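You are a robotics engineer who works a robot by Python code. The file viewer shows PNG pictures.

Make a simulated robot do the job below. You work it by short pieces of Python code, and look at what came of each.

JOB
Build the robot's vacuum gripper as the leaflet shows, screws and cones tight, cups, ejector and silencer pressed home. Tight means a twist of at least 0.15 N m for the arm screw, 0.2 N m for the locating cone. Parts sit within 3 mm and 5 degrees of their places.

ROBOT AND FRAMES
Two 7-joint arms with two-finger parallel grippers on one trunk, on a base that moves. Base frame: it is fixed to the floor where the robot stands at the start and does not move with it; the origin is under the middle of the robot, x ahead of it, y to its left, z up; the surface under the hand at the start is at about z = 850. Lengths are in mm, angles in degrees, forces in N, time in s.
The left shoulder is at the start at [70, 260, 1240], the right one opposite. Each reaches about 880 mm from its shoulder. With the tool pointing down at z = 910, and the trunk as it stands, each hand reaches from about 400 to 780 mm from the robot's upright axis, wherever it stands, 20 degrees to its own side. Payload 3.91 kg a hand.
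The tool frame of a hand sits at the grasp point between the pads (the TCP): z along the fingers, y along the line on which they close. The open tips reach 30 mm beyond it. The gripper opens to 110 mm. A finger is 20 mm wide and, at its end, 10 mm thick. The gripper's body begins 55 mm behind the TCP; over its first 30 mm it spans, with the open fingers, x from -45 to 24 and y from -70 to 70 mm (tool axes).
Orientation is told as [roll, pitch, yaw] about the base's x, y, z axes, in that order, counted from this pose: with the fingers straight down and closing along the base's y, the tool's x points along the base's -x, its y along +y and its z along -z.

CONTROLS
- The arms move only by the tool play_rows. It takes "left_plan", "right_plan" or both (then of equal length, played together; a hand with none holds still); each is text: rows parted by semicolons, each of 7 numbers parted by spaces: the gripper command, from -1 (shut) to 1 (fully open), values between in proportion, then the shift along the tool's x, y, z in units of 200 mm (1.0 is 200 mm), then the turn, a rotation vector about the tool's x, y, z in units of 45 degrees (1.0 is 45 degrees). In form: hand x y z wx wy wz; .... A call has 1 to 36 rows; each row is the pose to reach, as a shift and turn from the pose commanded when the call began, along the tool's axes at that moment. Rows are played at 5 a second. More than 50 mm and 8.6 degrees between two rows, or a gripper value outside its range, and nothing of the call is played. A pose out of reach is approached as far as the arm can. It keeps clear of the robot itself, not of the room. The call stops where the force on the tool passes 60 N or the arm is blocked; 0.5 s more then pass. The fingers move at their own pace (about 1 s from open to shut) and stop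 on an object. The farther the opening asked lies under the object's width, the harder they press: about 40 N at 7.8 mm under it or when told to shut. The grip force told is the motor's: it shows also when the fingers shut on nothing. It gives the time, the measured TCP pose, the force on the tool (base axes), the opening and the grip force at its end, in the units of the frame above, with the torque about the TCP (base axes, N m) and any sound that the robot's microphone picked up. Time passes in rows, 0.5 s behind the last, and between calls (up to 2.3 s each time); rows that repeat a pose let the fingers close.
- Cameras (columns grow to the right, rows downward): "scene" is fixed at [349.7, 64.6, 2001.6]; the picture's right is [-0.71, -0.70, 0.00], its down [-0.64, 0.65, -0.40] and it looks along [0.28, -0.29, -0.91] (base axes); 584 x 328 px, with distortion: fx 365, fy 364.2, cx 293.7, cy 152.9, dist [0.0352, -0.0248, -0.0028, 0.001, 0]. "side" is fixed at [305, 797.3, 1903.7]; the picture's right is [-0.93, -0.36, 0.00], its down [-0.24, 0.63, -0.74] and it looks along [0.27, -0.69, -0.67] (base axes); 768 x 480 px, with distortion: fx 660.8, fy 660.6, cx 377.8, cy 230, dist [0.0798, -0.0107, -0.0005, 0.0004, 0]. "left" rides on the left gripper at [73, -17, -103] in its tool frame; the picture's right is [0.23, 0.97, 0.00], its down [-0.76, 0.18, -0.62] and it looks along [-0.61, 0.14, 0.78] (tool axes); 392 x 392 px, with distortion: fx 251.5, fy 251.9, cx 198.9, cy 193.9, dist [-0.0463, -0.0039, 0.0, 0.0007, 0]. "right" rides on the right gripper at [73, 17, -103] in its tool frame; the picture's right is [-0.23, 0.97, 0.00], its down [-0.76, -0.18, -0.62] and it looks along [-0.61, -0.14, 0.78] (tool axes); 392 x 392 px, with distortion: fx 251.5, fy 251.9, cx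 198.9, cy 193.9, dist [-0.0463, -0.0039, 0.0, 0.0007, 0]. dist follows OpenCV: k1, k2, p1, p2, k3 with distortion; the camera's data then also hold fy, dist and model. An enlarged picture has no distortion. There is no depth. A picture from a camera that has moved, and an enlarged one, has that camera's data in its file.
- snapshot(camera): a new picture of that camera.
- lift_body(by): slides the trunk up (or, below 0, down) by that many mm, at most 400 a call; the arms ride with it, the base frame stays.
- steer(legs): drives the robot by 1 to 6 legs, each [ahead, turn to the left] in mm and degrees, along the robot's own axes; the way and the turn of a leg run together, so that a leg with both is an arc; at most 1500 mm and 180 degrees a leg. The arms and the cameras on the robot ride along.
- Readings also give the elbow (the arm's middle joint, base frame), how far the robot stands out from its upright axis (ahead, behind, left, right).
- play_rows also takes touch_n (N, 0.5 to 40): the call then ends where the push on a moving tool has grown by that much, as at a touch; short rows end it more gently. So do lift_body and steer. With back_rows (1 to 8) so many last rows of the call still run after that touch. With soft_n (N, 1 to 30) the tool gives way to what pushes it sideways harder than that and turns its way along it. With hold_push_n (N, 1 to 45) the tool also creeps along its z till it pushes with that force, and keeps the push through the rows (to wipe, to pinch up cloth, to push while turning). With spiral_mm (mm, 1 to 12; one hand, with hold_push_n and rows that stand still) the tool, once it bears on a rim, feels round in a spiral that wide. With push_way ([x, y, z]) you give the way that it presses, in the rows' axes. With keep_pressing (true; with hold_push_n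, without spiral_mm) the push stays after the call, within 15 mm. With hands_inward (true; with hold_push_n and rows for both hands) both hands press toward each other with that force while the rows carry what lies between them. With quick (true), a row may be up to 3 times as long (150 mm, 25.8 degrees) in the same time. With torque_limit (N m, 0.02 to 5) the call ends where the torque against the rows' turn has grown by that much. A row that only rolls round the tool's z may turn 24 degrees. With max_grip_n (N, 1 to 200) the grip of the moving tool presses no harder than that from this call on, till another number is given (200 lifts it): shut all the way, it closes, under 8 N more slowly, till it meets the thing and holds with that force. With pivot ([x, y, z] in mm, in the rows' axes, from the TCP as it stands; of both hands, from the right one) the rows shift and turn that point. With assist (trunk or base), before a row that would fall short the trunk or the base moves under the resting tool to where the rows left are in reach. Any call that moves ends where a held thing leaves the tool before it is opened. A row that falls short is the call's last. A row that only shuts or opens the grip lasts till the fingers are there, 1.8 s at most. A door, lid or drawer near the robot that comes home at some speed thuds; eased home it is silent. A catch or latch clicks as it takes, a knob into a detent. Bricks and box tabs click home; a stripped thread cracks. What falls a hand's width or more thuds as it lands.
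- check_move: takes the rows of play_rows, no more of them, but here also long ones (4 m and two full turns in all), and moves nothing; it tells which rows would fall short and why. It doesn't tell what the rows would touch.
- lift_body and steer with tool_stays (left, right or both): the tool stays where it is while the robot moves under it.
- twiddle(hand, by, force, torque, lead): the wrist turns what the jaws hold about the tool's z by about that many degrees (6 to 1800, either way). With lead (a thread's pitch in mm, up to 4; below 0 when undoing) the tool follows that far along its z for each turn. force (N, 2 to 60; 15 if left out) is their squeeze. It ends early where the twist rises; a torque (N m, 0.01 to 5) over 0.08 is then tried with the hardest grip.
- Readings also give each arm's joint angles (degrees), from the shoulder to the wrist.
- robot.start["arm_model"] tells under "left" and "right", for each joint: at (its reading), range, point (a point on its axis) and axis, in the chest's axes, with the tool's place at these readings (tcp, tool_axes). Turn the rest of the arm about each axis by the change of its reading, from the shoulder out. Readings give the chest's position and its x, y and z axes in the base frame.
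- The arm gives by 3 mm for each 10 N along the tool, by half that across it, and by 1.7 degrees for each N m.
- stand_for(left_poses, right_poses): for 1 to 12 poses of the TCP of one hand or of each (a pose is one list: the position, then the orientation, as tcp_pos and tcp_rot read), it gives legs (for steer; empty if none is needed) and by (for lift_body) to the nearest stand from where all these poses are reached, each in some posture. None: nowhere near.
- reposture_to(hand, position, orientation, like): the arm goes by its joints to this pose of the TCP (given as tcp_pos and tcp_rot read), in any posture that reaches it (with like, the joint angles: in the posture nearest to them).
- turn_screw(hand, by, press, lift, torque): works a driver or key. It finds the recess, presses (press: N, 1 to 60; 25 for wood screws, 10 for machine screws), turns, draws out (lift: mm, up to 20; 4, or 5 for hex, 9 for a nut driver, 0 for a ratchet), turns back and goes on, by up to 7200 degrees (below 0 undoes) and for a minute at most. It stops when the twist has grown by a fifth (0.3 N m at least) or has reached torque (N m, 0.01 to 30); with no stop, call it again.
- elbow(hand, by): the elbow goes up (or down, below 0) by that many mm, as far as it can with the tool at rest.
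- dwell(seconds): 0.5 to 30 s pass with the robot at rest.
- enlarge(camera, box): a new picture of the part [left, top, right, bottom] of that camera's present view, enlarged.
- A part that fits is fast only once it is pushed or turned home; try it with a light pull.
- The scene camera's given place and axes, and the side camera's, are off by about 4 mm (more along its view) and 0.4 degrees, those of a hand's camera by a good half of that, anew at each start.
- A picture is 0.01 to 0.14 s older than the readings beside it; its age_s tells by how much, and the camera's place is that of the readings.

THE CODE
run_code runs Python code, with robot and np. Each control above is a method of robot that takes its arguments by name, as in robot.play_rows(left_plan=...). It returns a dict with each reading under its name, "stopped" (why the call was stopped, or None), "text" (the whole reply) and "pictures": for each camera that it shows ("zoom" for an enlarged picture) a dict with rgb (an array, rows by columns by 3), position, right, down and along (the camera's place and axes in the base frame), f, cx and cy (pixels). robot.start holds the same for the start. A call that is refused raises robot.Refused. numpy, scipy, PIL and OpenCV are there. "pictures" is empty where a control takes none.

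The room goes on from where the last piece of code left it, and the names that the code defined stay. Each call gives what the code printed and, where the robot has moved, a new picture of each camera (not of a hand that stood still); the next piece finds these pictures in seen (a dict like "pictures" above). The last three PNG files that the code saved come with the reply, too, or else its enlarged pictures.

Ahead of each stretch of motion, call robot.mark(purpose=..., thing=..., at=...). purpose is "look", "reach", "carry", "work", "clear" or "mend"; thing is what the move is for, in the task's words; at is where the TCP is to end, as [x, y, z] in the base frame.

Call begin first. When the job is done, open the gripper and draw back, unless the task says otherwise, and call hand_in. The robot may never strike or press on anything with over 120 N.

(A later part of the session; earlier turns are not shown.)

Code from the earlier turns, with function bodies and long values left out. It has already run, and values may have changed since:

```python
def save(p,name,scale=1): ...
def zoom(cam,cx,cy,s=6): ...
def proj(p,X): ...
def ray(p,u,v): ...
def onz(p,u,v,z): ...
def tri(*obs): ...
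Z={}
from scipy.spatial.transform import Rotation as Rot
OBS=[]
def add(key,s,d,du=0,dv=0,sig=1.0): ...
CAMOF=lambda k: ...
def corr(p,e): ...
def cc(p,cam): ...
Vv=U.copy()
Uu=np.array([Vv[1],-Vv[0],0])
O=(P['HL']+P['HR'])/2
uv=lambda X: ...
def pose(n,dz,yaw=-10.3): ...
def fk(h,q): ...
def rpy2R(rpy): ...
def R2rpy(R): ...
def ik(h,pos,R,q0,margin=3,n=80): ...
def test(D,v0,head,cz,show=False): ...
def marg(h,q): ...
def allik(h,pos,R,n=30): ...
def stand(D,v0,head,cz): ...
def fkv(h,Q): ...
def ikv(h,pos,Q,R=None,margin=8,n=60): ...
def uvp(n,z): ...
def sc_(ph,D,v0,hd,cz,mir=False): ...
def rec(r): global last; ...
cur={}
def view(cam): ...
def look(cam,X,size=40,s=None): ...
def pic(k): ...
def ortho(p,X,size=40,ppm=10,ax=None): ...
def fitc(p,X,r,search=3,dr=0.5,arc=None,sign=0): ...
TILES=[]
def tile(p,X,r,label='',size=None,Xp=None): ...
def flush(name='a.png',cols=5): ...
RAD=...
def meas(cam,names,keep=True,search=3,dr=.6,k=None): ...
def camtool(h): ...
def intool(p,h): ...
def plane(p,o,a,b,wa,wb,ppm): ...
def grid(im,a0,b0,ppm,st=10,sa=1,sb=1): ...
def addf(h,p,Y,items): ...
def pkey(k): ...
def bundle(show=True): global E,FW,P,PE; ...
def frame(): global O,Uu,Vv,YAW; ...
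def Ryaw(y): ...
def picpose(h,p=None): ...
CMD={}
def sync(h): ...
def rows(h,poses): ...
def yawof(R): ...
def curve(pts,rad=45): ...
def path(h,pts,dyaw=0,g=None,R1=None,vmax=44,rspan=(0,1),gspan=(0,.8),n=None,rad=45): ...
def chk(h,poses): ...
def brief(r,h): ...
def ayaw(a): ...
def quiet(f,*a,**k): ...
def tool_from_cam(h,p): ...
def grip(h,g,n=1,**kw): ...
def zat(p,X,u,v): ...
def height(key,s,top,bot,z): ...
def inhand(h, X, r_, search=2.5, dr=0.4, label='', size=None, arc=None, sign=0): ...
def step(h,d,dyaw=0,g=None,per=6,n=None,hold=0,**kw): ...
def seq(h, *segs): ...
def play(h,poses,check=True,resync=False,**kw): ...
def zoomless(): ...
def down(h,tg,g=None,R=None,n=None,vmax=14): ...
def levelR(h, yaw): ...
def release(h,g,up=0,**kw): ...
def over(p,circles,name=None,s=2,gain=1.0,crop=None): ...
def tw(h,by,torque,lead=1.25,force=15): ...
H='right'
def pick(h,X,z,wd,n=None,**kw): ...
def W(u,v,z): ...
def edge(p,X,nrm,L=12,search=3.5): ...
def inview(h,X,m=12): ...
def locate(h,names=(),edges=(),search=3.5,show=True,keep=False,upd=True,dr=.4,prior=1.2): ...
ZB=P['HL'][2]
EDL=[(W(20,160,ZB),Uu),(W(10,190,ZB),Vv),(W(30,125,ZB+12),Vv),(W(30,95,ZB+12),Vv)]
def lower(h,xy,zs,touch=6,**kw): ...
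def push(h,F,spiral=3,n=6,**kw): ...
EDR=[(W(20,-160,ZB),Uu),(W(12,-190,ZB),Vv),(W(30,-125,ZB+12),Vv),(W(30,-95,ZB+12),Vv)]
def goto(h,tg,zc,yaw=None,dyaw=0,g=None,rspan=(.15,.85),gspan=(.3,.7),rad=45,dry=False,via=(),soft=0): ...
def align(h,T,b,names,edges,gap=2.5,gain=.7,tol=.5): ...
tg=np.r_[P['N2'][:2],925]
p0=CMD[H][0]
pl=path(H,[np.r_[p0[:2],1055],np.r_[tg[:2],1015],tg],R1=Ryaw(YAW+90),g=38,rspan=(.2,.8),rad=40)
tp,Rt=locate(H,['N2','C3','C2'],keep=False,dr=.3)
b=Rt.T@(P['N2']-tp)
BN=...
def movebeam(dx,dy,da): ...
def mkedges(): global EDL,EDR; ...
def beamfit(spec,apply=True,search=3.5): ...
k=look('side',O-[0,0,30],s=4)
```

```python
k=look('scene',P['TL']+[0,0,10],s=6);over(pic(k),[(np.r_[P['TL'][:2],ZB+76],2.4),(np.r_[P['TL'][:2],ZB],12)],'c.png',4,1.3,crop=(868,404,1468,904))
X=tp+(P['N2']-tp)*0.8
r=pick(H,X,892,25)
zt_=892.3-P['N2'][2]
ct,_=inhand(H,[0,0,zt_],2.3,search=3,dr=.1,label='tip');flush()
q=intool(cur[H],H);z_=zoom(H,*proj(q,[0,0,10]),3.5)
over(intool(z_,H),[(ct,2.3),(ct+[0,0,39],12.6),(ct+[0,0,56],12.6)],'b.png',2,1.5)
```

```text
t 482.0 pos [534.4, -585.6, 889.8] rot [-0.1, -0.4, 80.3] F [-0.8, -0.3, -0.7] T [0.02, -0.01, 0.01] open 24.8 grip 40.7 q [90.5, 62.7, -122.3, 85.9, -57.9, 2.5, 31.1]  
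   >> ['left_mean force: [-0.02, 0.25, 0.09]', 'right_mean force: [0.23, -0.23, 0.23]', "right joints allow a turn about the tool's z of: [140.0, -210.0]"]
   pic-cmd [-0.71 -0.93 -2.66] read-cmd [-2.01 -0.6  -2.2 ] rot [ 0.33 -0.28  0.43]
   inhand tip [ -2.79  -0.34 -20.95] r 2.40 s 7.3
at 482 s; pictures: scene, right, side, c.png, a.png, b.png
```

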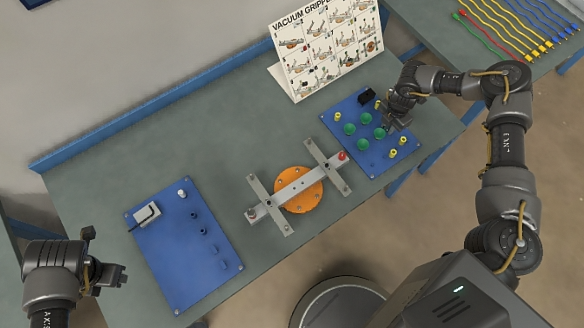

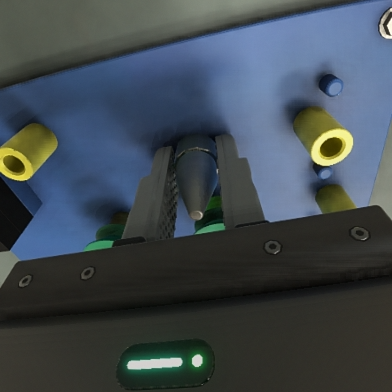

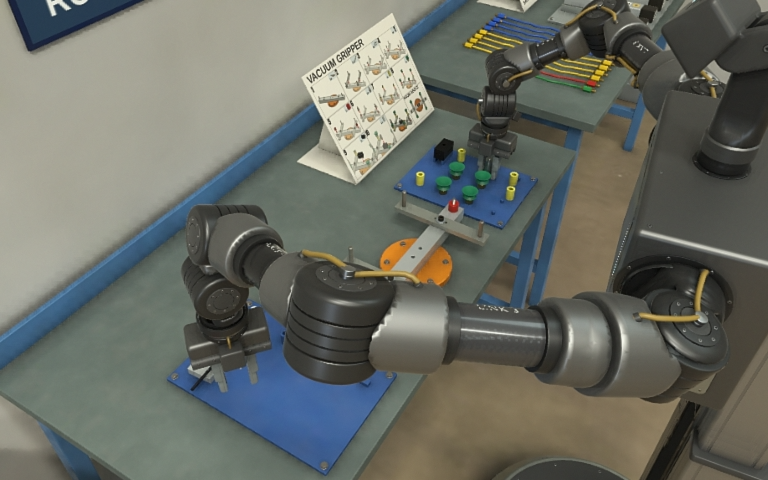

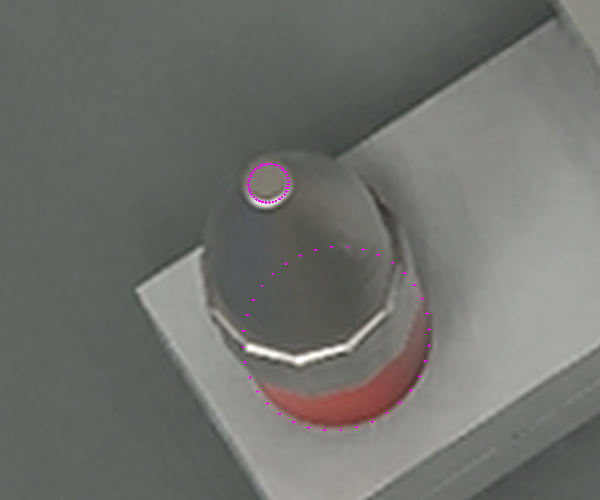

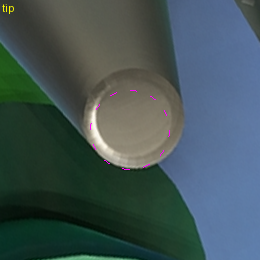

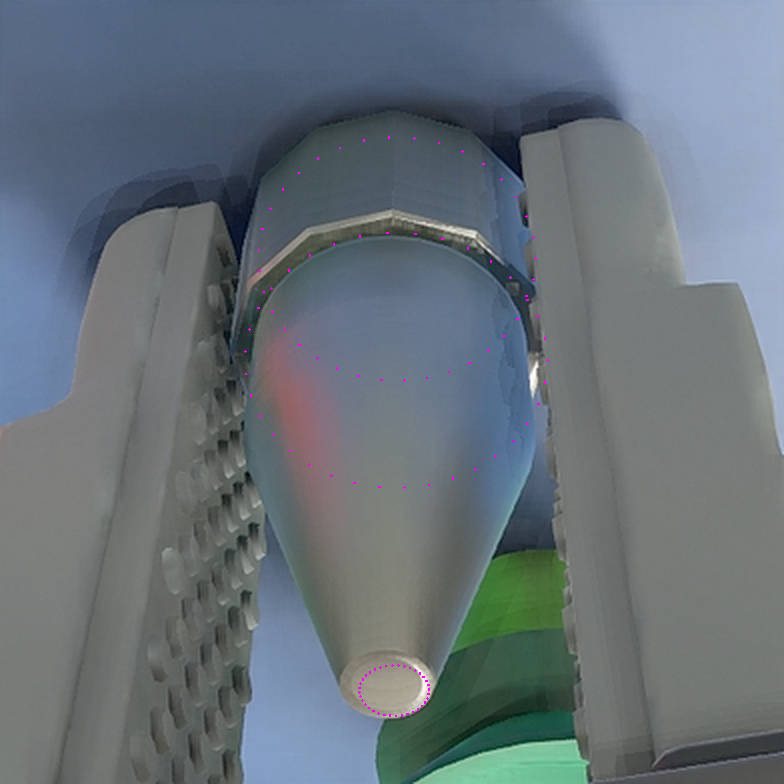

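```python
cb=np.array([-0.1,0.1,32.7]);CMD[H]=(CMD[H][0]+[-0.5,0,-1.2],CMD[H][1])
y1=YAW+180;tg=P['TR']-Ryaw(y1)@np.r_[cb[:2],0];tg[2]=972
robot.mark(purpose='carry',thing='locating cone',at=[float(tg[0]),float(tg[1]),955])
r=goto(H,tg,1005,yaw=y1,rspan=(.15,.8))
tp,Rt=locate(H,['hR'],EDR,show=False,dr=.1);d=P['TR']-(tp+Rt@cb);print(d)
q=intool(cur[H],H);z_=zoom(H,*proj(q,[0,0,15]),3.5)
over(intool(z_,H),[(cb-[0,0,56],2.3),(cb-[0,0,17],13),(cb,13),(Rt.T@(np.r_[P['TR'][:2],ZB]-tp),12)],'b.png',2,1.5)
```

```text
t 486.4 pos [568.0, -376.5, 972.2] rot [0.1, 0.3, 169.0] F [0.2, -0.4, -0.7] T [0.03, -0.02, -0.01] open 24.7 grip 40.0 q [101.6, 43.5, -121.2, 108.1, -65.5, 0.7, -19.0]  
   >> ["right joints allow a turn about the tool's z of: [190.0, -150.0]"]
   pic-cmd [-1.57 -0.1  -1.42] read-cmd [-0.98 -0.37  0.2 ] rot [-0.11 -0.22  0.27]
   hR d [ 0.02 -1.86] r 6.49 s 11.1 
   edge [  20. -160.  897.] d 0.12 s 139
   edge [  12. -190.  897.] d -1.04 s 130
   edge [  30. -125.  909.] d -1.76 s 268
   edge [ 30. -95. 909.] d -2.00 s 295
   tool [ 567.98 -375.25  972.2 ] cmd [ 568.98 -376.13  972.  ] corr [0.57 0.98 1.62] res [ 0.01  0.06  0.01  0.02 -0.08 -0.03]
[ 0.87 -0.82 -8.2 ]
at 486 s; pictures: scene, right, side, b.png
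```

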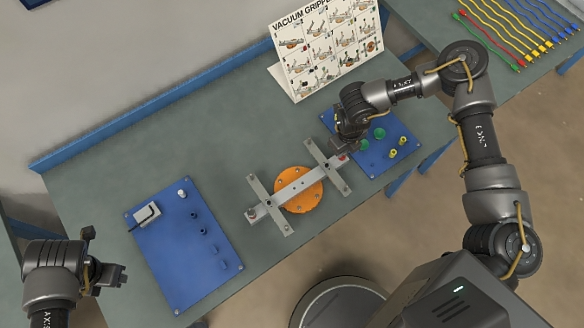

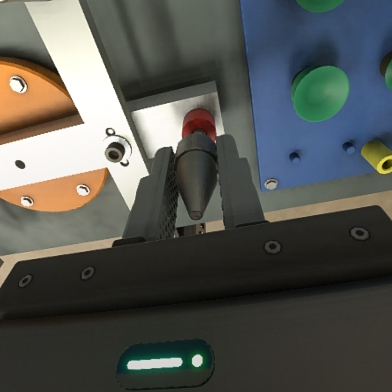

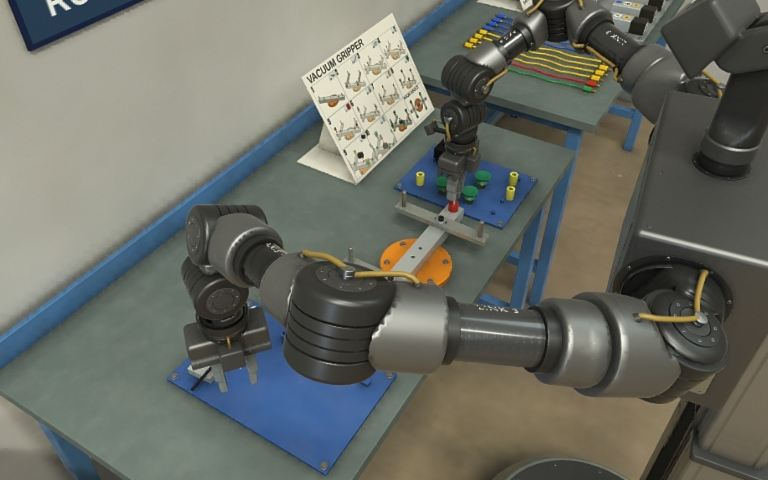

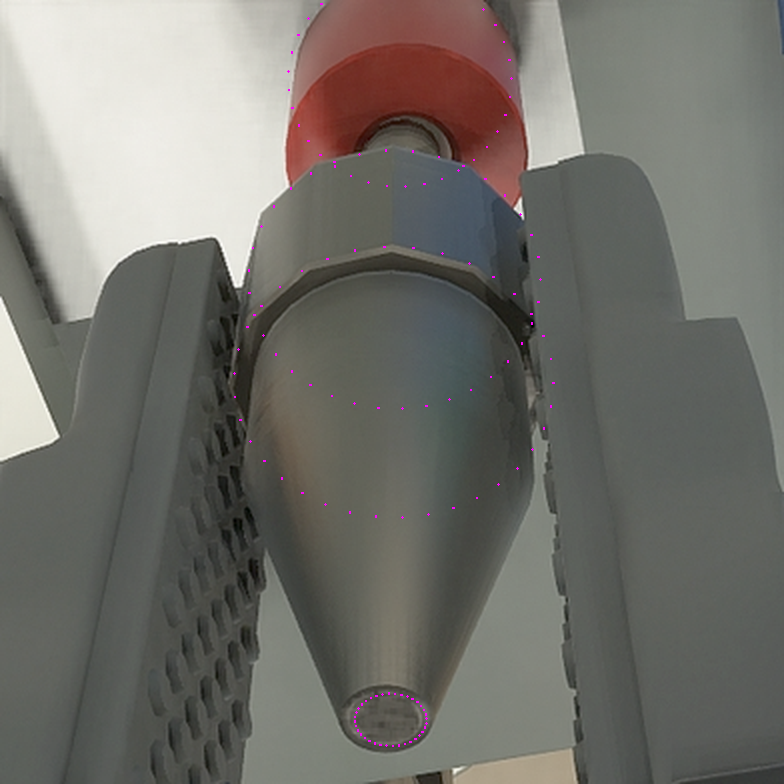

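```python
tp,Rt,d=align(H,P['TR'],cb,['hR'],EDR,gap=2.2,gain=.8)
g_=0.8 if np.linalg.norm(d[:2])>0.5 else 0
z0=tp[2]
r=lower(H,tp+d*g_,[z0-.5,z0-1.2]+list(np.arange(z0-3.5,949,-2.5)),touch=5)
tp,Rt=locate(H,['hR'],EDR,show=False,dr=.1,upd=False);print(P['TR']-(tp+Rt@cb));zoomless()
```

```text
hR d [ 0.02 -1.85] r 6.48 s 10.7 
   edge [  20. -160.  897.] d 0.12 s 136
   edge [  12. -190.  897.] d -1.04 s 128
   edge [  30. -125.  909.] d -1.76 s 242
   edge [ 30. -95. 909.] d -2.00 s 259
   tool [ 567.97 -375.24  972.18] cmd [ 567.98 -375.25  972.2 ] corr [0.56 0.99 1.6 ] res [ 0.    0.06  0.01  0.03 -0.08 -0.03]
  offset [ 0.88 -0.83 -8.18]
t 487.2 pos [567.8, -377.7, 965.6] rot [0.1, 0.2, 169.1] F [0.7, 0.0, -1.6] T [-0.02, -0.02, -0.02] open 24.7 grip 40.0 q [100.6, 43.3, -121.3, 107.5, -64.9, 0.1, -19.4]  
   >> ["right joints allow a turn about the tool's z of: [190.0, -150.0]"]
   pic-cmd [-0.26 -1.13 -1.66] read-cmd [-0.88 -1.8  -0.6 ] rot [-0.16 -0.06  0.28]
  offset [ 0.41 -0.26 -1.22]
t 488.7 pos [568.1, -376.0, 963.1] rot [0.1, 0.3, 169.1] F [-0.5, 0.1, -0.6] T [0.0, 0.03, -0.01] open 24.7 grip 39.9 q [100.2, 43.3, -121.3, 107.3, -64.8, -0.1, -19.6] STOP stopped in row 5 (right hand): the force on the tool changed by as much as was asked; the commanded pose now lies on the row's line, as far along as the tool got
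   >> ["right joints allow a turn about the tool's z of: [190.0, -150.0]", "stopped in row 5 (right hand): the force on the tool changed by as much as was asked; the commanded pose now lies on the row's line, as far along as the tool got"]
   now [ 568.54 -375.77  962.14] pic [ 568.51 -377.02  961.19]
   hR d [ 0.6 -1.9] r 6.49 s 10.7 
   edge [  20. -160.  897.] d 0.68 s 133
   edge [  12. -190.  897.] d -1.20 s 113
   edge [  30. -125.  909.] d -1.80 s 250
   edge [ 30. -95. 909.] d -1.96 s 259
   tool [ 568.43 -375.77  962.39] cmd [ 568.54 -375.77  962.14] corr [-0.08  1.25  1.2 ] res [ 0.05  0.1  -0.03  0.01 -0.1  -0.03]
[ 0.49 -0.27  1.61]
at 489 s; pictures: scene, right, side, z.png
```

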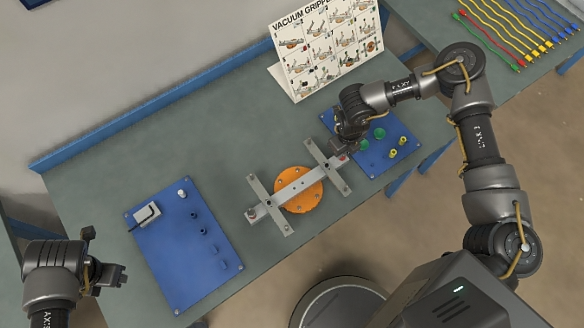

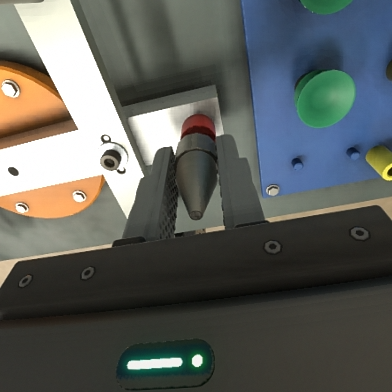

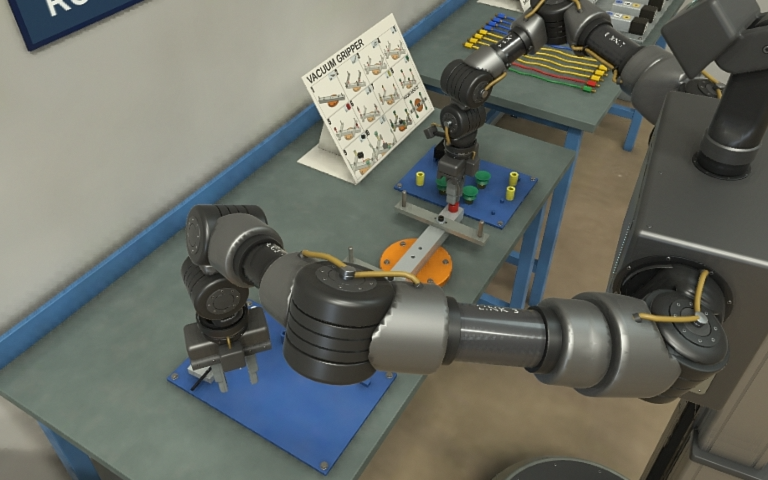

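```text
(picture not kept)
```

```python
z0=CMD[H][0][2]
r=lower(H,CMD[H][0]+[0.7,-0.6,0],[z0+.3,z0-.6]+list(np.arange(z0-2.5,949,-2.3)),touch=6)
tp,Rt=locate(H,['hR'],EDR,show=False,dr=.1,upd=False);print(P['TR']-(tp+Rt@cb));zoomless()
```

```text
t 490.8 pos [568.5, -377.9, 954.5] rot [0.1, 0.2, 169.1] F [0.0, -0.9, -1.2] T [0.03, 0.08, 0.0] open 24.7 grip 40.4 q [99.2, 43.2, -121.3, 106.5, -64.2, -0.6, -20.2] STOP stopped in row 7 (right hand): the force on the tool changed by as much as was asked; the commanded pose now lies on the row's line, as far along as the tool got
   >> ["right joints allow a turn about the tool's z of: [190.0, -150.0]", "stopped in row 7 (right hand): the force on the tool changed by as much as was asked; the commanded pose now lies on the row's line, as far along as the tool got"]
   now [ 569.24 -376.37  954.12] pic [ 568.44 -377.3   953.73]
   hR d [ 0.78 -1.75] r 6.48 s 10.9 
   edge [  20. -160.  897.] d 0.80 s 123
   edge [  12. -190.  897.] d -0.84 s 97
   edge [  30. -125.  909.] d -1.52 s 275
   edge [ 30. -95. 909.] d -1.76 s 275
   tool [ 568.26 -376.39  955.11] cmd [ 569.24 -376.37  954.12] corr [-0.18  0.91  1.38] res [ 0.04  0.07 -0.01  0.02 -0.07 -0.04]
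[0.66 0.31 8.9 ]
at 491 s; pictures: scene, right, side, z.png
```

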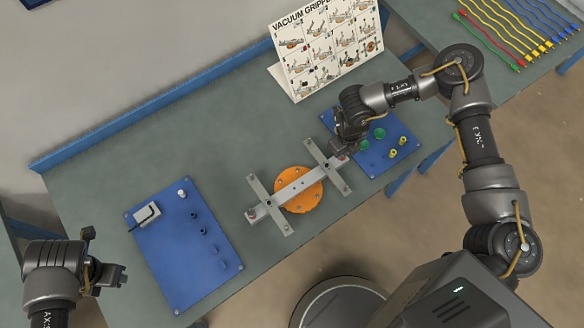

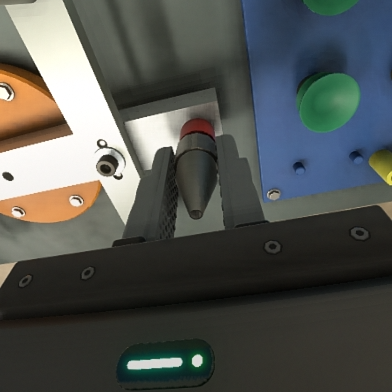

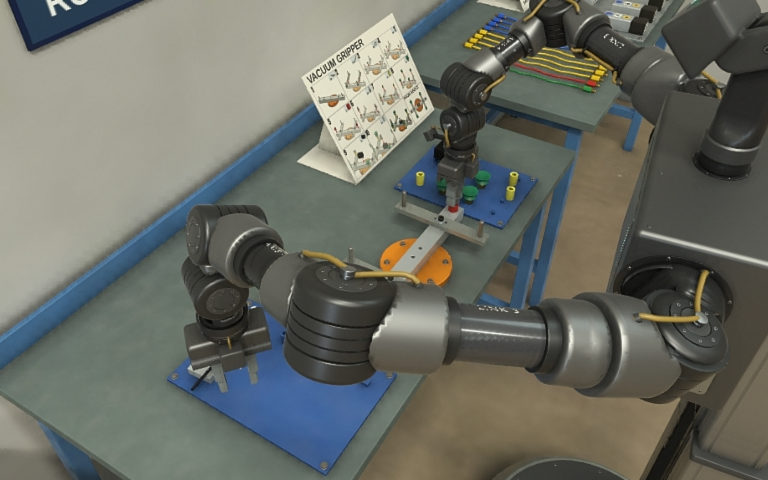

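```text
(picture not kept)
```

```python
robot.mark(purpose='work',thing='locating cone',at=[float(P['TR'][0]),float(P['TR'][1]),950])
r=tw(H,1800,0.35)
if not r['stopped']: r=tw(H,900,0.35)
q=intool(cur[H],H);z_=zoom(H,*proj(q,[0,0,15]),3.5);over(z_,[],'b.png',1.5,1.5)
beamfit({'scene':['EL','hL'],'side':['EL','ER']},apply=False);flush()
```

```text
t 551.7 pos [568.1, -377.9, 950.6] rot [0.0, 1.0, -1.2] F [-0.3, 0.8, 0.0] T [0.0, -0.01, 0.0] open 39.1 grip 0.0 q [80.5, 46.2, -90.6, 102.3, -84.8, -7.3, 144.5]  
   >> ['left_mean force: [0.16, 0.12, -0.08]', 'right_mean force: [-0.14, -0.02, -0.03]', 'fingers rolled: 1070.0', 'strokes: 7']
t 598.3 pos [569.1, -376.9, 949.3] rot [0.2, 1.0, 69.3] F [0.7, 0.3, 0.6] T [-0.03, -0.02, 0.0] open 39.7 grip 0.1 q [80.6, 45.9, -91.3, 102.6, -84.6, -8.2, 74.7] STOP the twist at the wrist rose to the torque asked for
   >> ['left_mean force: [0.06, -0.25, -0.09]', 'right_mean force: [-0.25, -0.06, -0.01]', 'fingers rolled: 467.0', 'strokes: 5', 'stopped: the twist at the wrist rose to the torque asked for']
beam moved [ 0.1  -0.28] deg 0.11 res [ 0.05 -0.12 -0.02 -0.02  0.    0.04 -0.03  0.1 ]
at 598 s; pictures: scene, right, side, b.png, a.png
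```

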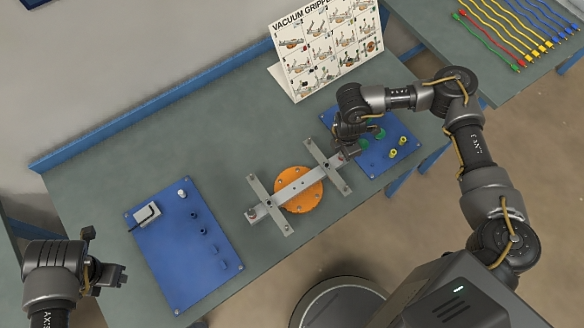

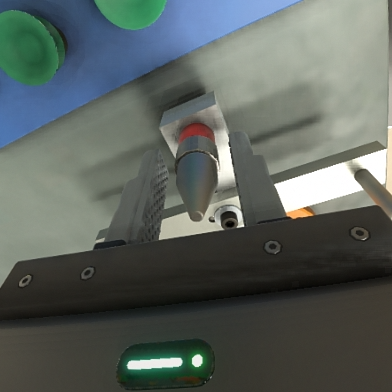

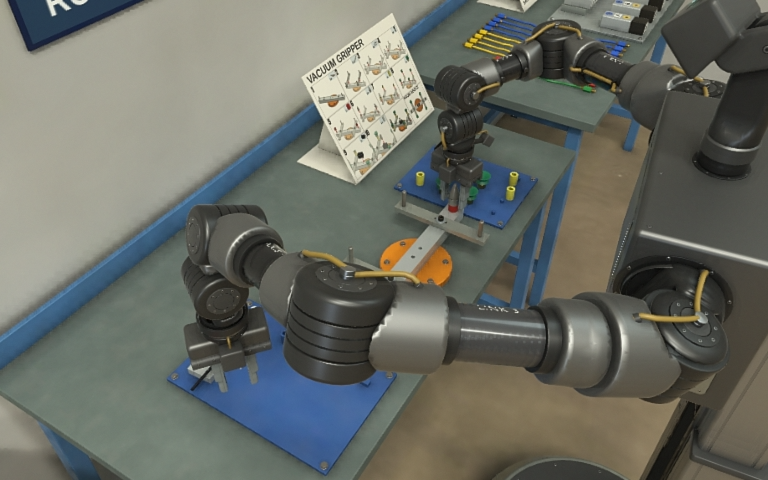

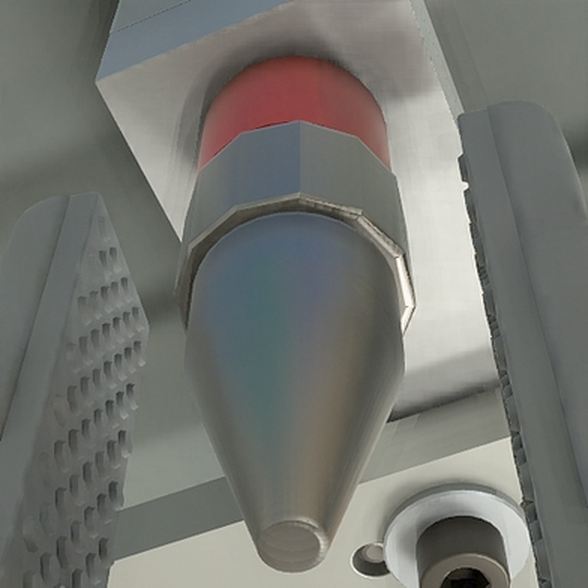

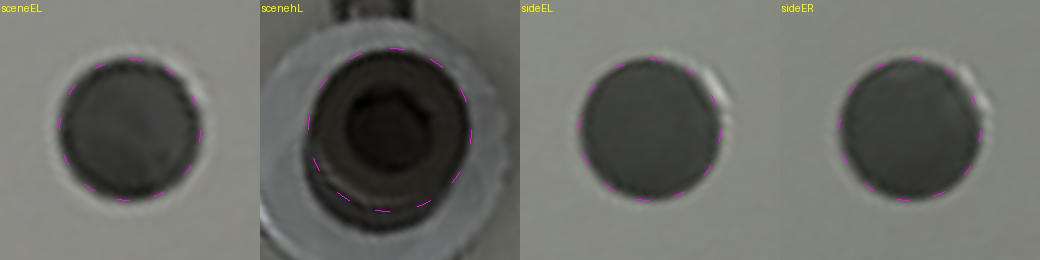

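```python
YT=-10.2+180
tg=np.r_[P['Y1'][:2],924]
robot.mark(purpose='clear',thing='locating cone',at=[float(CMD[H][0][0]),float(CMD[H][0][1]),1030])
robot.mark(purpose='reach',thing='yellow sleeve',at=[float(tg[0]),float(tg[1]),902])
p0=CMD[H][0]
pl=path(H,[np.r_[p0[:2],1045],np.r_[tg[:2],1025],tg],R1=Ryaw(YT),g=34,rspan=(.2,.85),gspan=(.5,.8),rad=35)
print([np.round(p_-p0,1).tolist() for p_,_,_ in pl[:9]])
r=play(H,pl)
RAD.update(Y1=9.75,Y2=9.75,Y3=9.75,Y4=9.75)
tp,Rt=locate(H,['Y1','C1'],dr=.3);print(Rt.T@(P['Y1']-tp))
beamfit({'scene':['EL','ER','hL','hR'],'side':['EL','ER','hR']});TILES.clear()
# the four studs on the arms, from the arms' ends
for n,su,sv in (('aLfs',1,1),('aLns',-1,1),('aRfs',1,-1),('aRns',-1,-1)):
    k=look('scene',W(98*su,110*sv,ZB+12),s=6);p_=pic(k)
    e=[edge(p_,W(u_,v_,ZB+12),nn,L=8,search=2) for u_,v_,nn in ((80*su,110*sv+15,Vv),(80*su,110*sv-15,Vv),(110*su,110*sv+9,Uu),(110*su,110*sv-9,Uu))]
    print(n,np.array(e).round(2).tolist());tile(p_,np.r_[W(98*su,110*sv,0)[:2],ZB+54.4],3.5,n)
k=look('side',P['TR']+[0,0,10],s=6);over(pic(k),[(np.r_[P['TR'][:2],ZB+76],2.4),(np.r_[P['TR'][:2],ZB],12)],'c.png',3,1.3,crop=(852,300,1452,1100));flush()
```

```text
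[[0.0, 0.0, 1.8], [0.0, 0.0, 7.3], [0.0, 0.0, 16.5], [0.0, 0.0, 29.4], [0.0, 0.0, 45.9], [0.2, -0.2, 65.6], [6.1, -5.9, 83.4], [19.3, -18.8, 90.9], [33.7, -32.8, 91.2]]
t 603.1 pos [689.1, -493.2, 924.7] rot [0.0, -0.1, 169.6] F [0.4, -0.5, -0.2] T [0.0, 0.0, 0.02] open 33.6 grip 0.2 q [92.0, 35.0, -125.7, 58.7, -60.4, 18.7, -54.0]  
   >> ["right joints allow a turn about the tool's z of: [240.0, -130.0]"]
   pic-cmd [ 1.96  0.24 -1.1 ] read-cmd [0.9  0.04 0.7 ] rot [ 0.08  0.22 -0.17]
   Y1 d [ 1.1 -0.9] r 9.63 s 7.8 
   C1 d [ 1.63 -0.92] r 19.85 s 4.3 DROPPED
   tool [ 689.53 -492.33  923.83] cmd [ 688.2  -493.24  924.  ] corr [-0.63  0.68  0.93] res [-0.01 -0.02]
[-0.99  1.16 36.69]
beam moved [ 0.08 -0.24] deg 0.07 res [ 0.07 -0.15 -0.03 -0.13 -0.07 -0.05  0.04 -0.01  0.02 -0.01  0.    0.06
 -0.02  0.3 ]
aLfs [[0.38, 13.01], [0.46, 33.95], [-1.86, 0.8], [0.22, 5.45]]
aLns [[-0.06, 18.97], [-0.1, 38.32], [0.26, 0.76], [2.34, 1.02]]
aRfs [[-0.54, 15.38], [-0.54, 23.4], [-1.42, 0.75], [0.74, 16.74]]
aRns [[-0.38, 16.49], [-0.38, 23.26], [0.14, 0.87], [2.34, 1.14]]
at 603 s; pictures: scene, right, side, c.png, a.png
```

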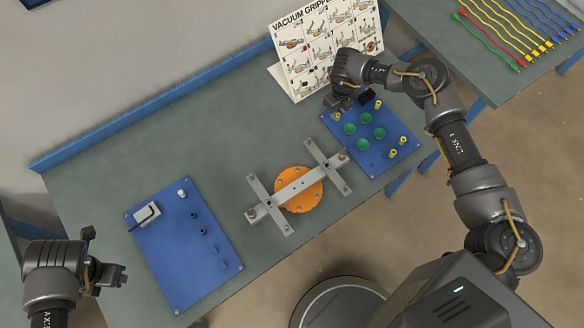

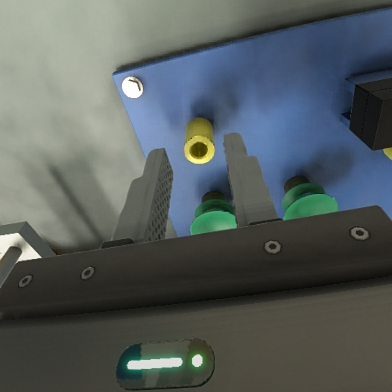

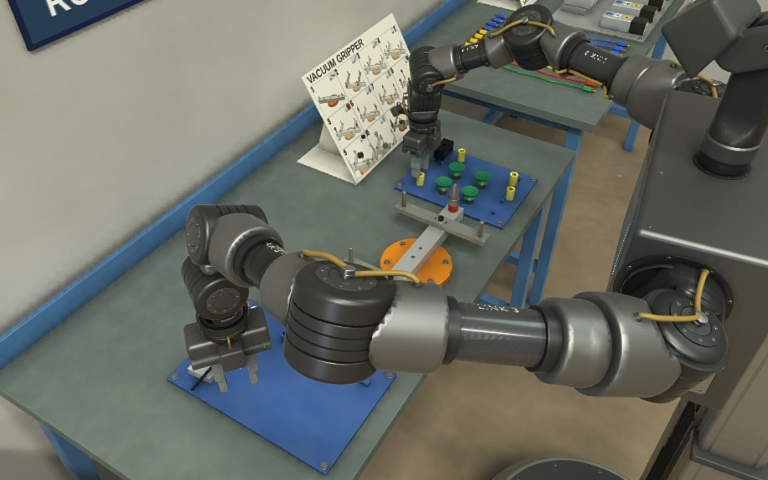

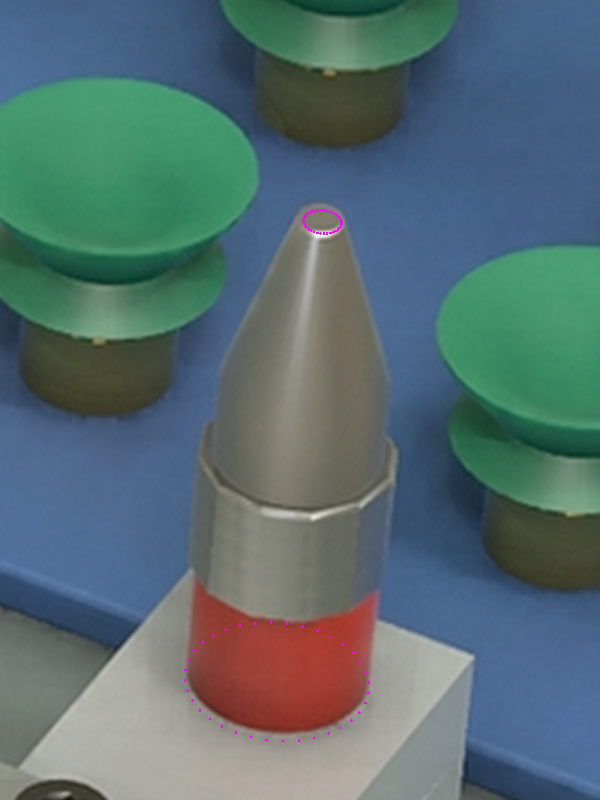

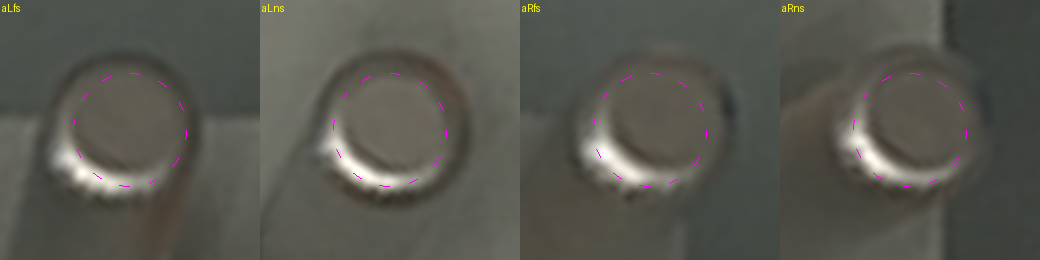

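```python
for n,(u_,v_) in dict(aLfs=(98.2,110.45),aLns=(-97.8,109.9),aRfs=(98.2,-110.55),aRns=(-97.8,-110.4)).items(): P[n]=W(u_,v_,ZB+54.4)
def studmarks(n):
    u_,v_,_=uv(P[n]);za=ZB+12
    if u_>0: return [(W(u_+10,v_+15,za),Vv),(W(u_+10,v_-15,za),Vv),(W(u_+17,v_,za),Uu)]
    return [(W(u_+25,v_+15,za),Vv),(W(u_+25,v_-15,za),Vv)]
def bore(h,z,r_=6.45):
    X,rr=inhand(h,[0,0,z],r_,search=3.5,dr=.25,label='bore');return X,rr
X=tp+(P['Y1']-tp)*0.8
r=pick(H,X,902,20)
hp,rr=bore(H,14.8)
y1=YAW+180;T=P['aLfs'];tg=T-Ryaw(y1)@np.r_[hp[:2],0];tg[2]=1004
robot.mark(purpose='carry',thing='yellow sleeve',at=[float(tg[0]),float(tg[1]),954])
r=goto(H,tg,1035,yaw=y1)
b=hp+[0,0,30]
tp,Rt=locate(H,[],studmarks('aLfs'));print(T-(tp+Rt@b));flush()
q=intool(cur[H],H);z_=zoom(H,*proj(q,[0,0,50]),3.5)
over(intool(z_,H),[(hp,9.7),(b,10),(Rt.T@(np.r_[T[:2],ZB+12]-tp),5)],'b.png',2,1.3)
```

```text
t 604.9 pos [687.0, -493.9, 904.2] rot [0.0, -0.1, 169.6] F [0.5, -0.1, 0.2] T [-0.03, 0.01, 0.0] open 18.6 grip 40.1 q [89.4, 34.4, -125.8, 56.7, -58.5, 18.4, -54.4]  
   >> ['left_mean force: [-0.02, -0.39, 0.08]', 'right_mean force: [-0.17, -0.32, 0.05]', "right joints allow a turn about the tool's z of: [250.0, -130.0]"]
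   pic-cmd [-0.1  -1.39  0.02] read-cmd [-1.47 -0.84  2.2 ] rot [ 0.04  0.17 -0.19]
   inhand bore [ 0.41 -0.01 14.8 ] r 6.37 s 5.6
t 608.6 pos [717.7, -119.2, 1004.0] rot [-0.1, 0.1, 169.1] F [0.9, -0.9, 0.1] T [-0.01, 0.0, 0.04] open 18.6 grip 39.8 q [98.2, -2.6, -118.5, 56.9, -69.4, 22.4, -20.0]  
   >> ["right joints allow a turn about the tool's z of: [200.0, -170.0]"]
   pic-cmd [-0.91  0.75 -0.69] read-cmd [-1.76 -0.83  0.  ] rot [0.1  0.05 0.18]
   edge [108. 125. 909.] d -0.04 s 187
   edge [108.  95. 909.] d 0.16 s 120
   edge [115. 110. 909.] d 0.24 s 96
   tool [ 718.51 -117.75 1004.1 ] cmd [ 719.46 -118.37 1004.  ] corr [-0.04 -0.13  0.78] res [-0.05  0.03  0.  ]
[ 0.99 -0.7  -7.57]
at 609 s; pictures: scene, right, side, a.png, b.png
```

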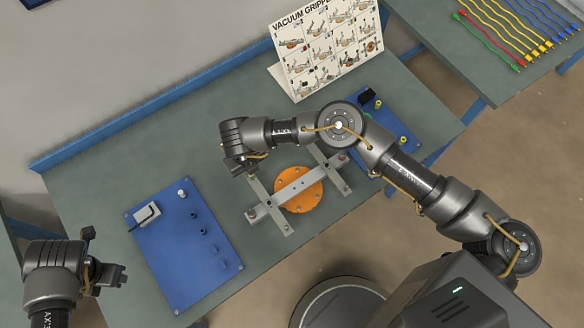

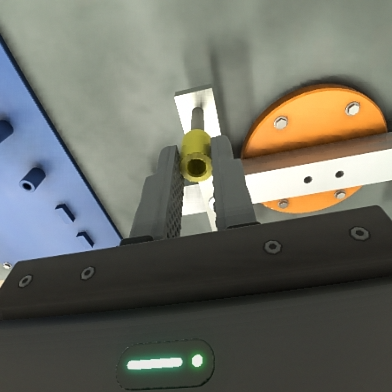

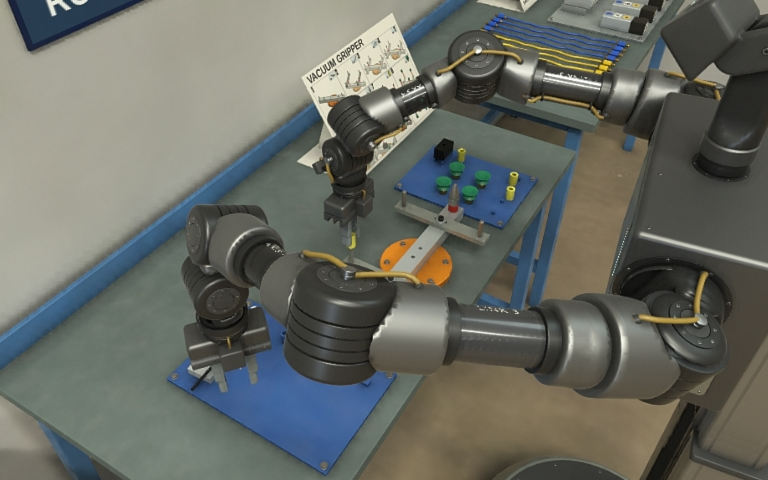

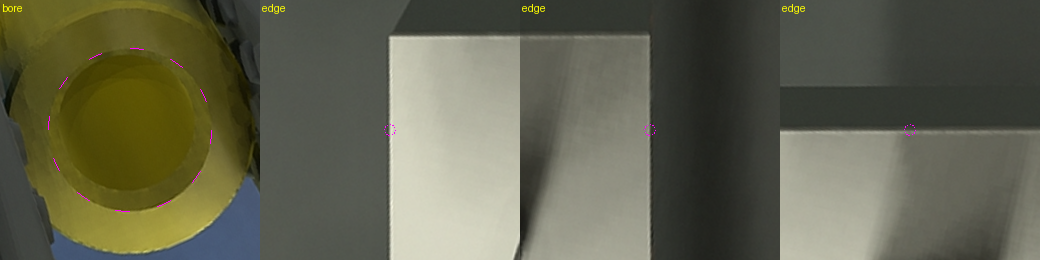

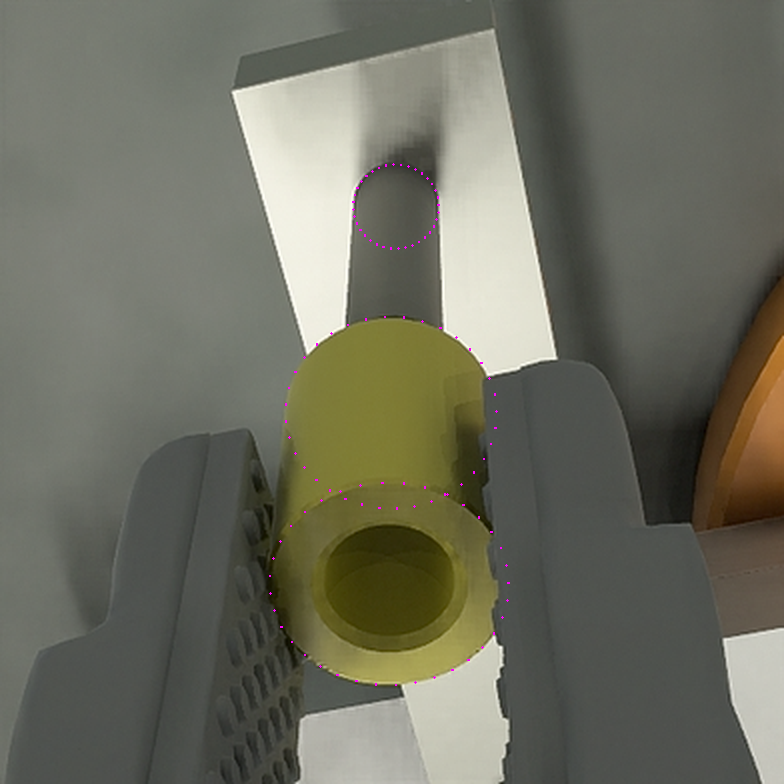

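```python
def insert(h,T,b,names,edges,depth,touch=5,extra=3,per=4.8,pre=None):
    tp,Rt,d=pre or align(h,T,b,names,edges,gap=2.4,gain=.8)
    zend=T[2]-depth+b[2]
    for i in range(3):
        g_=0.85 if np.linalg.norm(d[:2])>0.35 else 0;z0=CMD[h][0][2]
        first=[z0-.4,z0-1.3] if i==0 else [z0+.4,z0-.6]
        zs=first+list(np.linspace(z0-3.6,zend-extra,int(np.ceil((z0-3.6-zend+extra)/per))+1))
        r=lower(h,CMD[h][0]+d*g_,zs,touch=touch)
        z=CMD[h][0][2];print('  in by %.1f'%(T[2]-(z+.8-b[2])))
        if T[2]-(z+.8-b[2])>4.5: return r
        xy=CMD[h][0][:2].copy();tp,Rt=quiet(locate,h,names,edges,show=False,dr=.1);d=T-(tp+Rt@b);print('  caught; offset',d)
    raise RuntimeError('not in')
r=insert(H,T,b,[],studmarks('aLfs'),42.4)
q=intool(cur[H],H);over(zoom(H,*proj(q,[0,0,25]),3.5),[],'b.png',1.3,1.3)
```

```text
edge [108. 125. 909.] d -0.04 s 198
   edge [108.  95. 909.] d 0.16 s 125
   edge [115. 110. 909.] d 0.24 s 95
   tool [ 718.49 -117.74 1004.04] cmd [ 718.51 -117.75 1004.1 ] corr [-0.06 -0.12  0.73] res [-0.05  0.04 -0.  ]
  offset [ 1.01 -0.71 -7.51]
t 609.3 pos [718.4, -119.2, 999.3] rot [-0.1, 0.2, 169.1] F [-0.1, -0.4, 0.1] T [0.01, 0.0, 0.0] open 18.6 grip 40.1 q [97.6, -2.7, -118.8, 56.5, -69.0, 22.1, -20.2]  
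   >> ["right joints allow a turn about the tool's z of: [200.0, -170.0]"]
   pic-cmd [-1.13 -1.63 -0.76] read-cmd [-0.89 -0.89  0.37] rot [0.07 0.02 0.23]
  offset [ 0.37 -0.08 -2.29]
t 612.6 pos [719.7, -119.4, 955.2] rot [-0.1, 0.1, 169.1] F [0.3, 0.3, 0.2] T [0.01, -0.04, 0.01] open 18.6 grip 39.6 q [92.9, -4.0, -120.6, 52.6, -66.2, 20.6, -21.4] STOP stopped in row 13 (right hand): the force on the tool changed by as much as was asked; the commanded pose now lies on the row's line, as far along as the tool got
   >> ["right joints allow a turn about the tool's z of: [210.0, -170.0]", "stopped in row 13 (right hand): the force on the tool changed by as much as was asked; the commanded pose now lies on the row's line, as far along as the tool got"]
   now [ 719.42 -118.42  954.18] pic [ 721.17 -118.8   953.16]
  in by 41.6
at 613 s; pictures: scene, right, side, b.png
```

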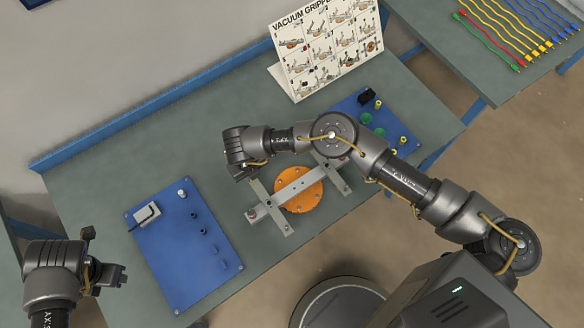

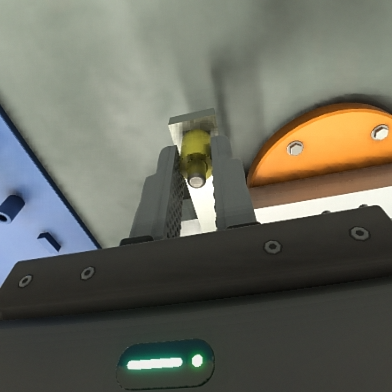

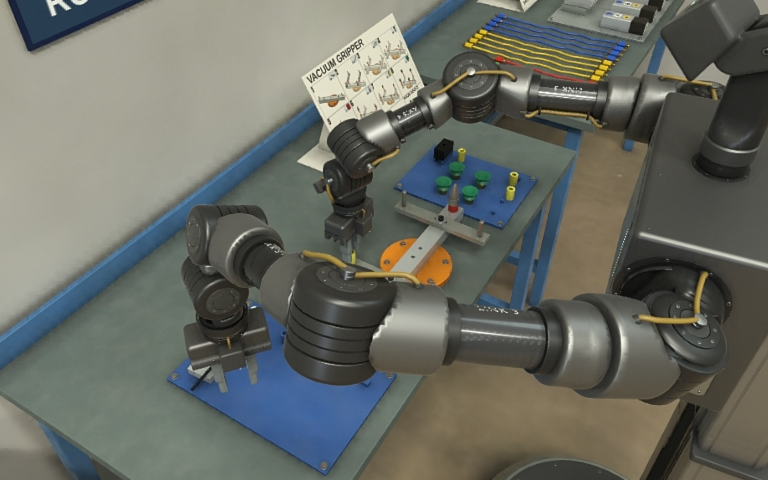

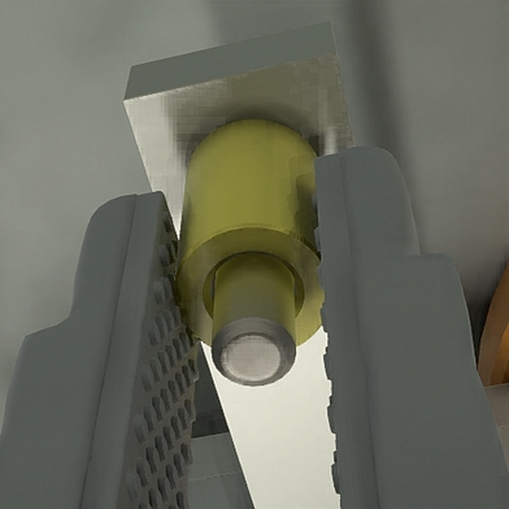

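```python
def fetch_sleeve(n,aux,stud,zc=1025):
    robot.mark(purpose='clear',thing='yellow sleeve',at=[float(CMD[H][0][0]),float(CMD[H][0][1]),zc])
    grip(H,34)
    tg=np.r_[P[n][:2],924];robot.mark(purpose='reach',thing='yellow sleeve',at=[float(tg[0]),float(tg[1]),902])
    goto(H,tg,zc,yaw=YT,g=34)
    tp,Rt=locate(H,[n]+aux,dr=.3);o=Rt.T@(P[n]-tp);print('  part at',o);assert np.linalg.norm(o[:2])<5.5 and TILES
    pick(H,tp+(P[n]-tp)*0.8,902,20)
    hp,rr=bore(H,14.8)
    y1=YAW+180;T=P[stud];tg=T-Ryaw(y1)@np.r_[hp[:2],0];tg[2]=1004
    robot.mark(purpose='carry',thing='yellow sleeve',at=[float(tg[0]),float(tg[1]),954])
    goto(H,tg,1040,yaw=y1)
    b=hp+[0,0,30]
    tp,Rt=locate(H,[],studmarks(stud),show=False);print(T-(tp+Rt@b));flush()
    q=intool(cur[H],H);z_=zoom(H,*proj(q,[0,0,50]),3.5)
    over(intool(z_,H),[(hp,9.7),(b,10),(Rt.T@(np.r_[T[:2],ZB+12]-tp),5)],'b.png',2,1.3)
    return T,b
T,b=fetch_sleeve('Y2',['C2'],'aRfs')
```

```text
t 613.4 pos [719.9, -119.1, 955.0] rot [-0.1, 0.1, 169.1] F [0.2, 0.6, 0.7] T [-0.01, -0.02, 0.02] open 33.7 grip 0.0 q [92.9, -4.0, -120.7, 52.5, -66.2, 20.6, -21.4]  
   >> ['left_mean force: [0.11, 0.06, -0.17]', 'right_mean force: [-0.1, 0.02, 0.48]', "right joints allow a turn about the tool's z of: [210.0, -170.0]"]
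   pic-cmd [ 1.84 -0.15 -1.3 ] read-cmd [ 0.48 -0.68  0.82] rot [0.13 0.01 0.1 ]
t 617.9 pos [618.9, -629.1, 927.4] rot [0.3, -0.1, 169.6] F [0.2, -0.2, -0.3] T [-0.02, 0.0, 0.0] open 33.7 grip 0.1 q [91.9, 50.3, -122.9, 56.6, -63.7, 17.6, -72.0]  
   >> ["right joints allow a turn about the tool's z of: [260.0, -110.0]"]
   pic-cmd [ 1.62 -0.17  0.82] read-cmd [0.69 0.65 3.4 ] rot [ 0.    0.18 -0.18]
   Y2 d [ 1.09 -1.  ] r 9.61 s 8.5 
   C2 d [ 1.18 -1.38] r 19.85 s 6.5 
   tool [ 619.07 -629.08  925.49] cmd [ 618.21 -629.75  924.  ] corr [-0.77  0.84  0.67] res [-0.01 -0.01  0.01  0.  ]
  part at [-0.6   0.79 38.38]
t 619.5 pos [618.2, -631.6, 903.0] rot [0.2, -0.2, 169.6] F [-0.2, -0.6, -0.3] T [-0.01, 0.01, 0.04] open 18.6 grip 40.1 q [88.5, 49.3, -122.7, 54.4, -61.1, 18.0, -72.0]  
   >> ['left_mean force: [0.42, -0.08, 0.06]', 'right_mean force: [-0.05, -0.19, -0.14]', "right joints allow a turn about the tool's z of: [260.0, -110.0]"]
   pic-cmd [-0.24 -1.67 -1.63] read-cmd [-0.18 -1.99  1.  ] rot [-0.13  0.28 -0.15]
   inhand bore [-0.81 -0.19 14.8 ] r 6.42 s 6.6
t 622.8 pos [679.9, -338.9, 1003.8] rot [0.1, 0.2, 169.1] F [0.3, 0.3, 0.2] T [0.01, 0.03, -0.03] open 18.6 grip 40.2 q [99.8, 29.0, -115.6, 79.8, -70.9, 11.9, -30.6]  
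   >> ["right joints allow a turn about the tool's z of: [200.0, -150.0]"]
   pic-cmd [ 2.36 -3.59 -1.71] read-cmd [ 1.74 -3.24 -0.2 ] rot [ 0.01 -0.1   0.15]
   edge [108. -96. 909.] d -0.88 s 188
   edge [ 108. -126.  909.] d -0.72 s 137
   edge [ 115. -111.  909.] d 0.60 s 130
   tool [ 680.31 -338.49 1003.17] cmd [ 678.16 -335.66 1004.  ] corr [-0.21  0.77  0.88] res [-0.01  0.02 -0.02]
[-2.22  2.82 -6.64]
at 623 s; pictures: scene, right, side, a.png, b.png
```

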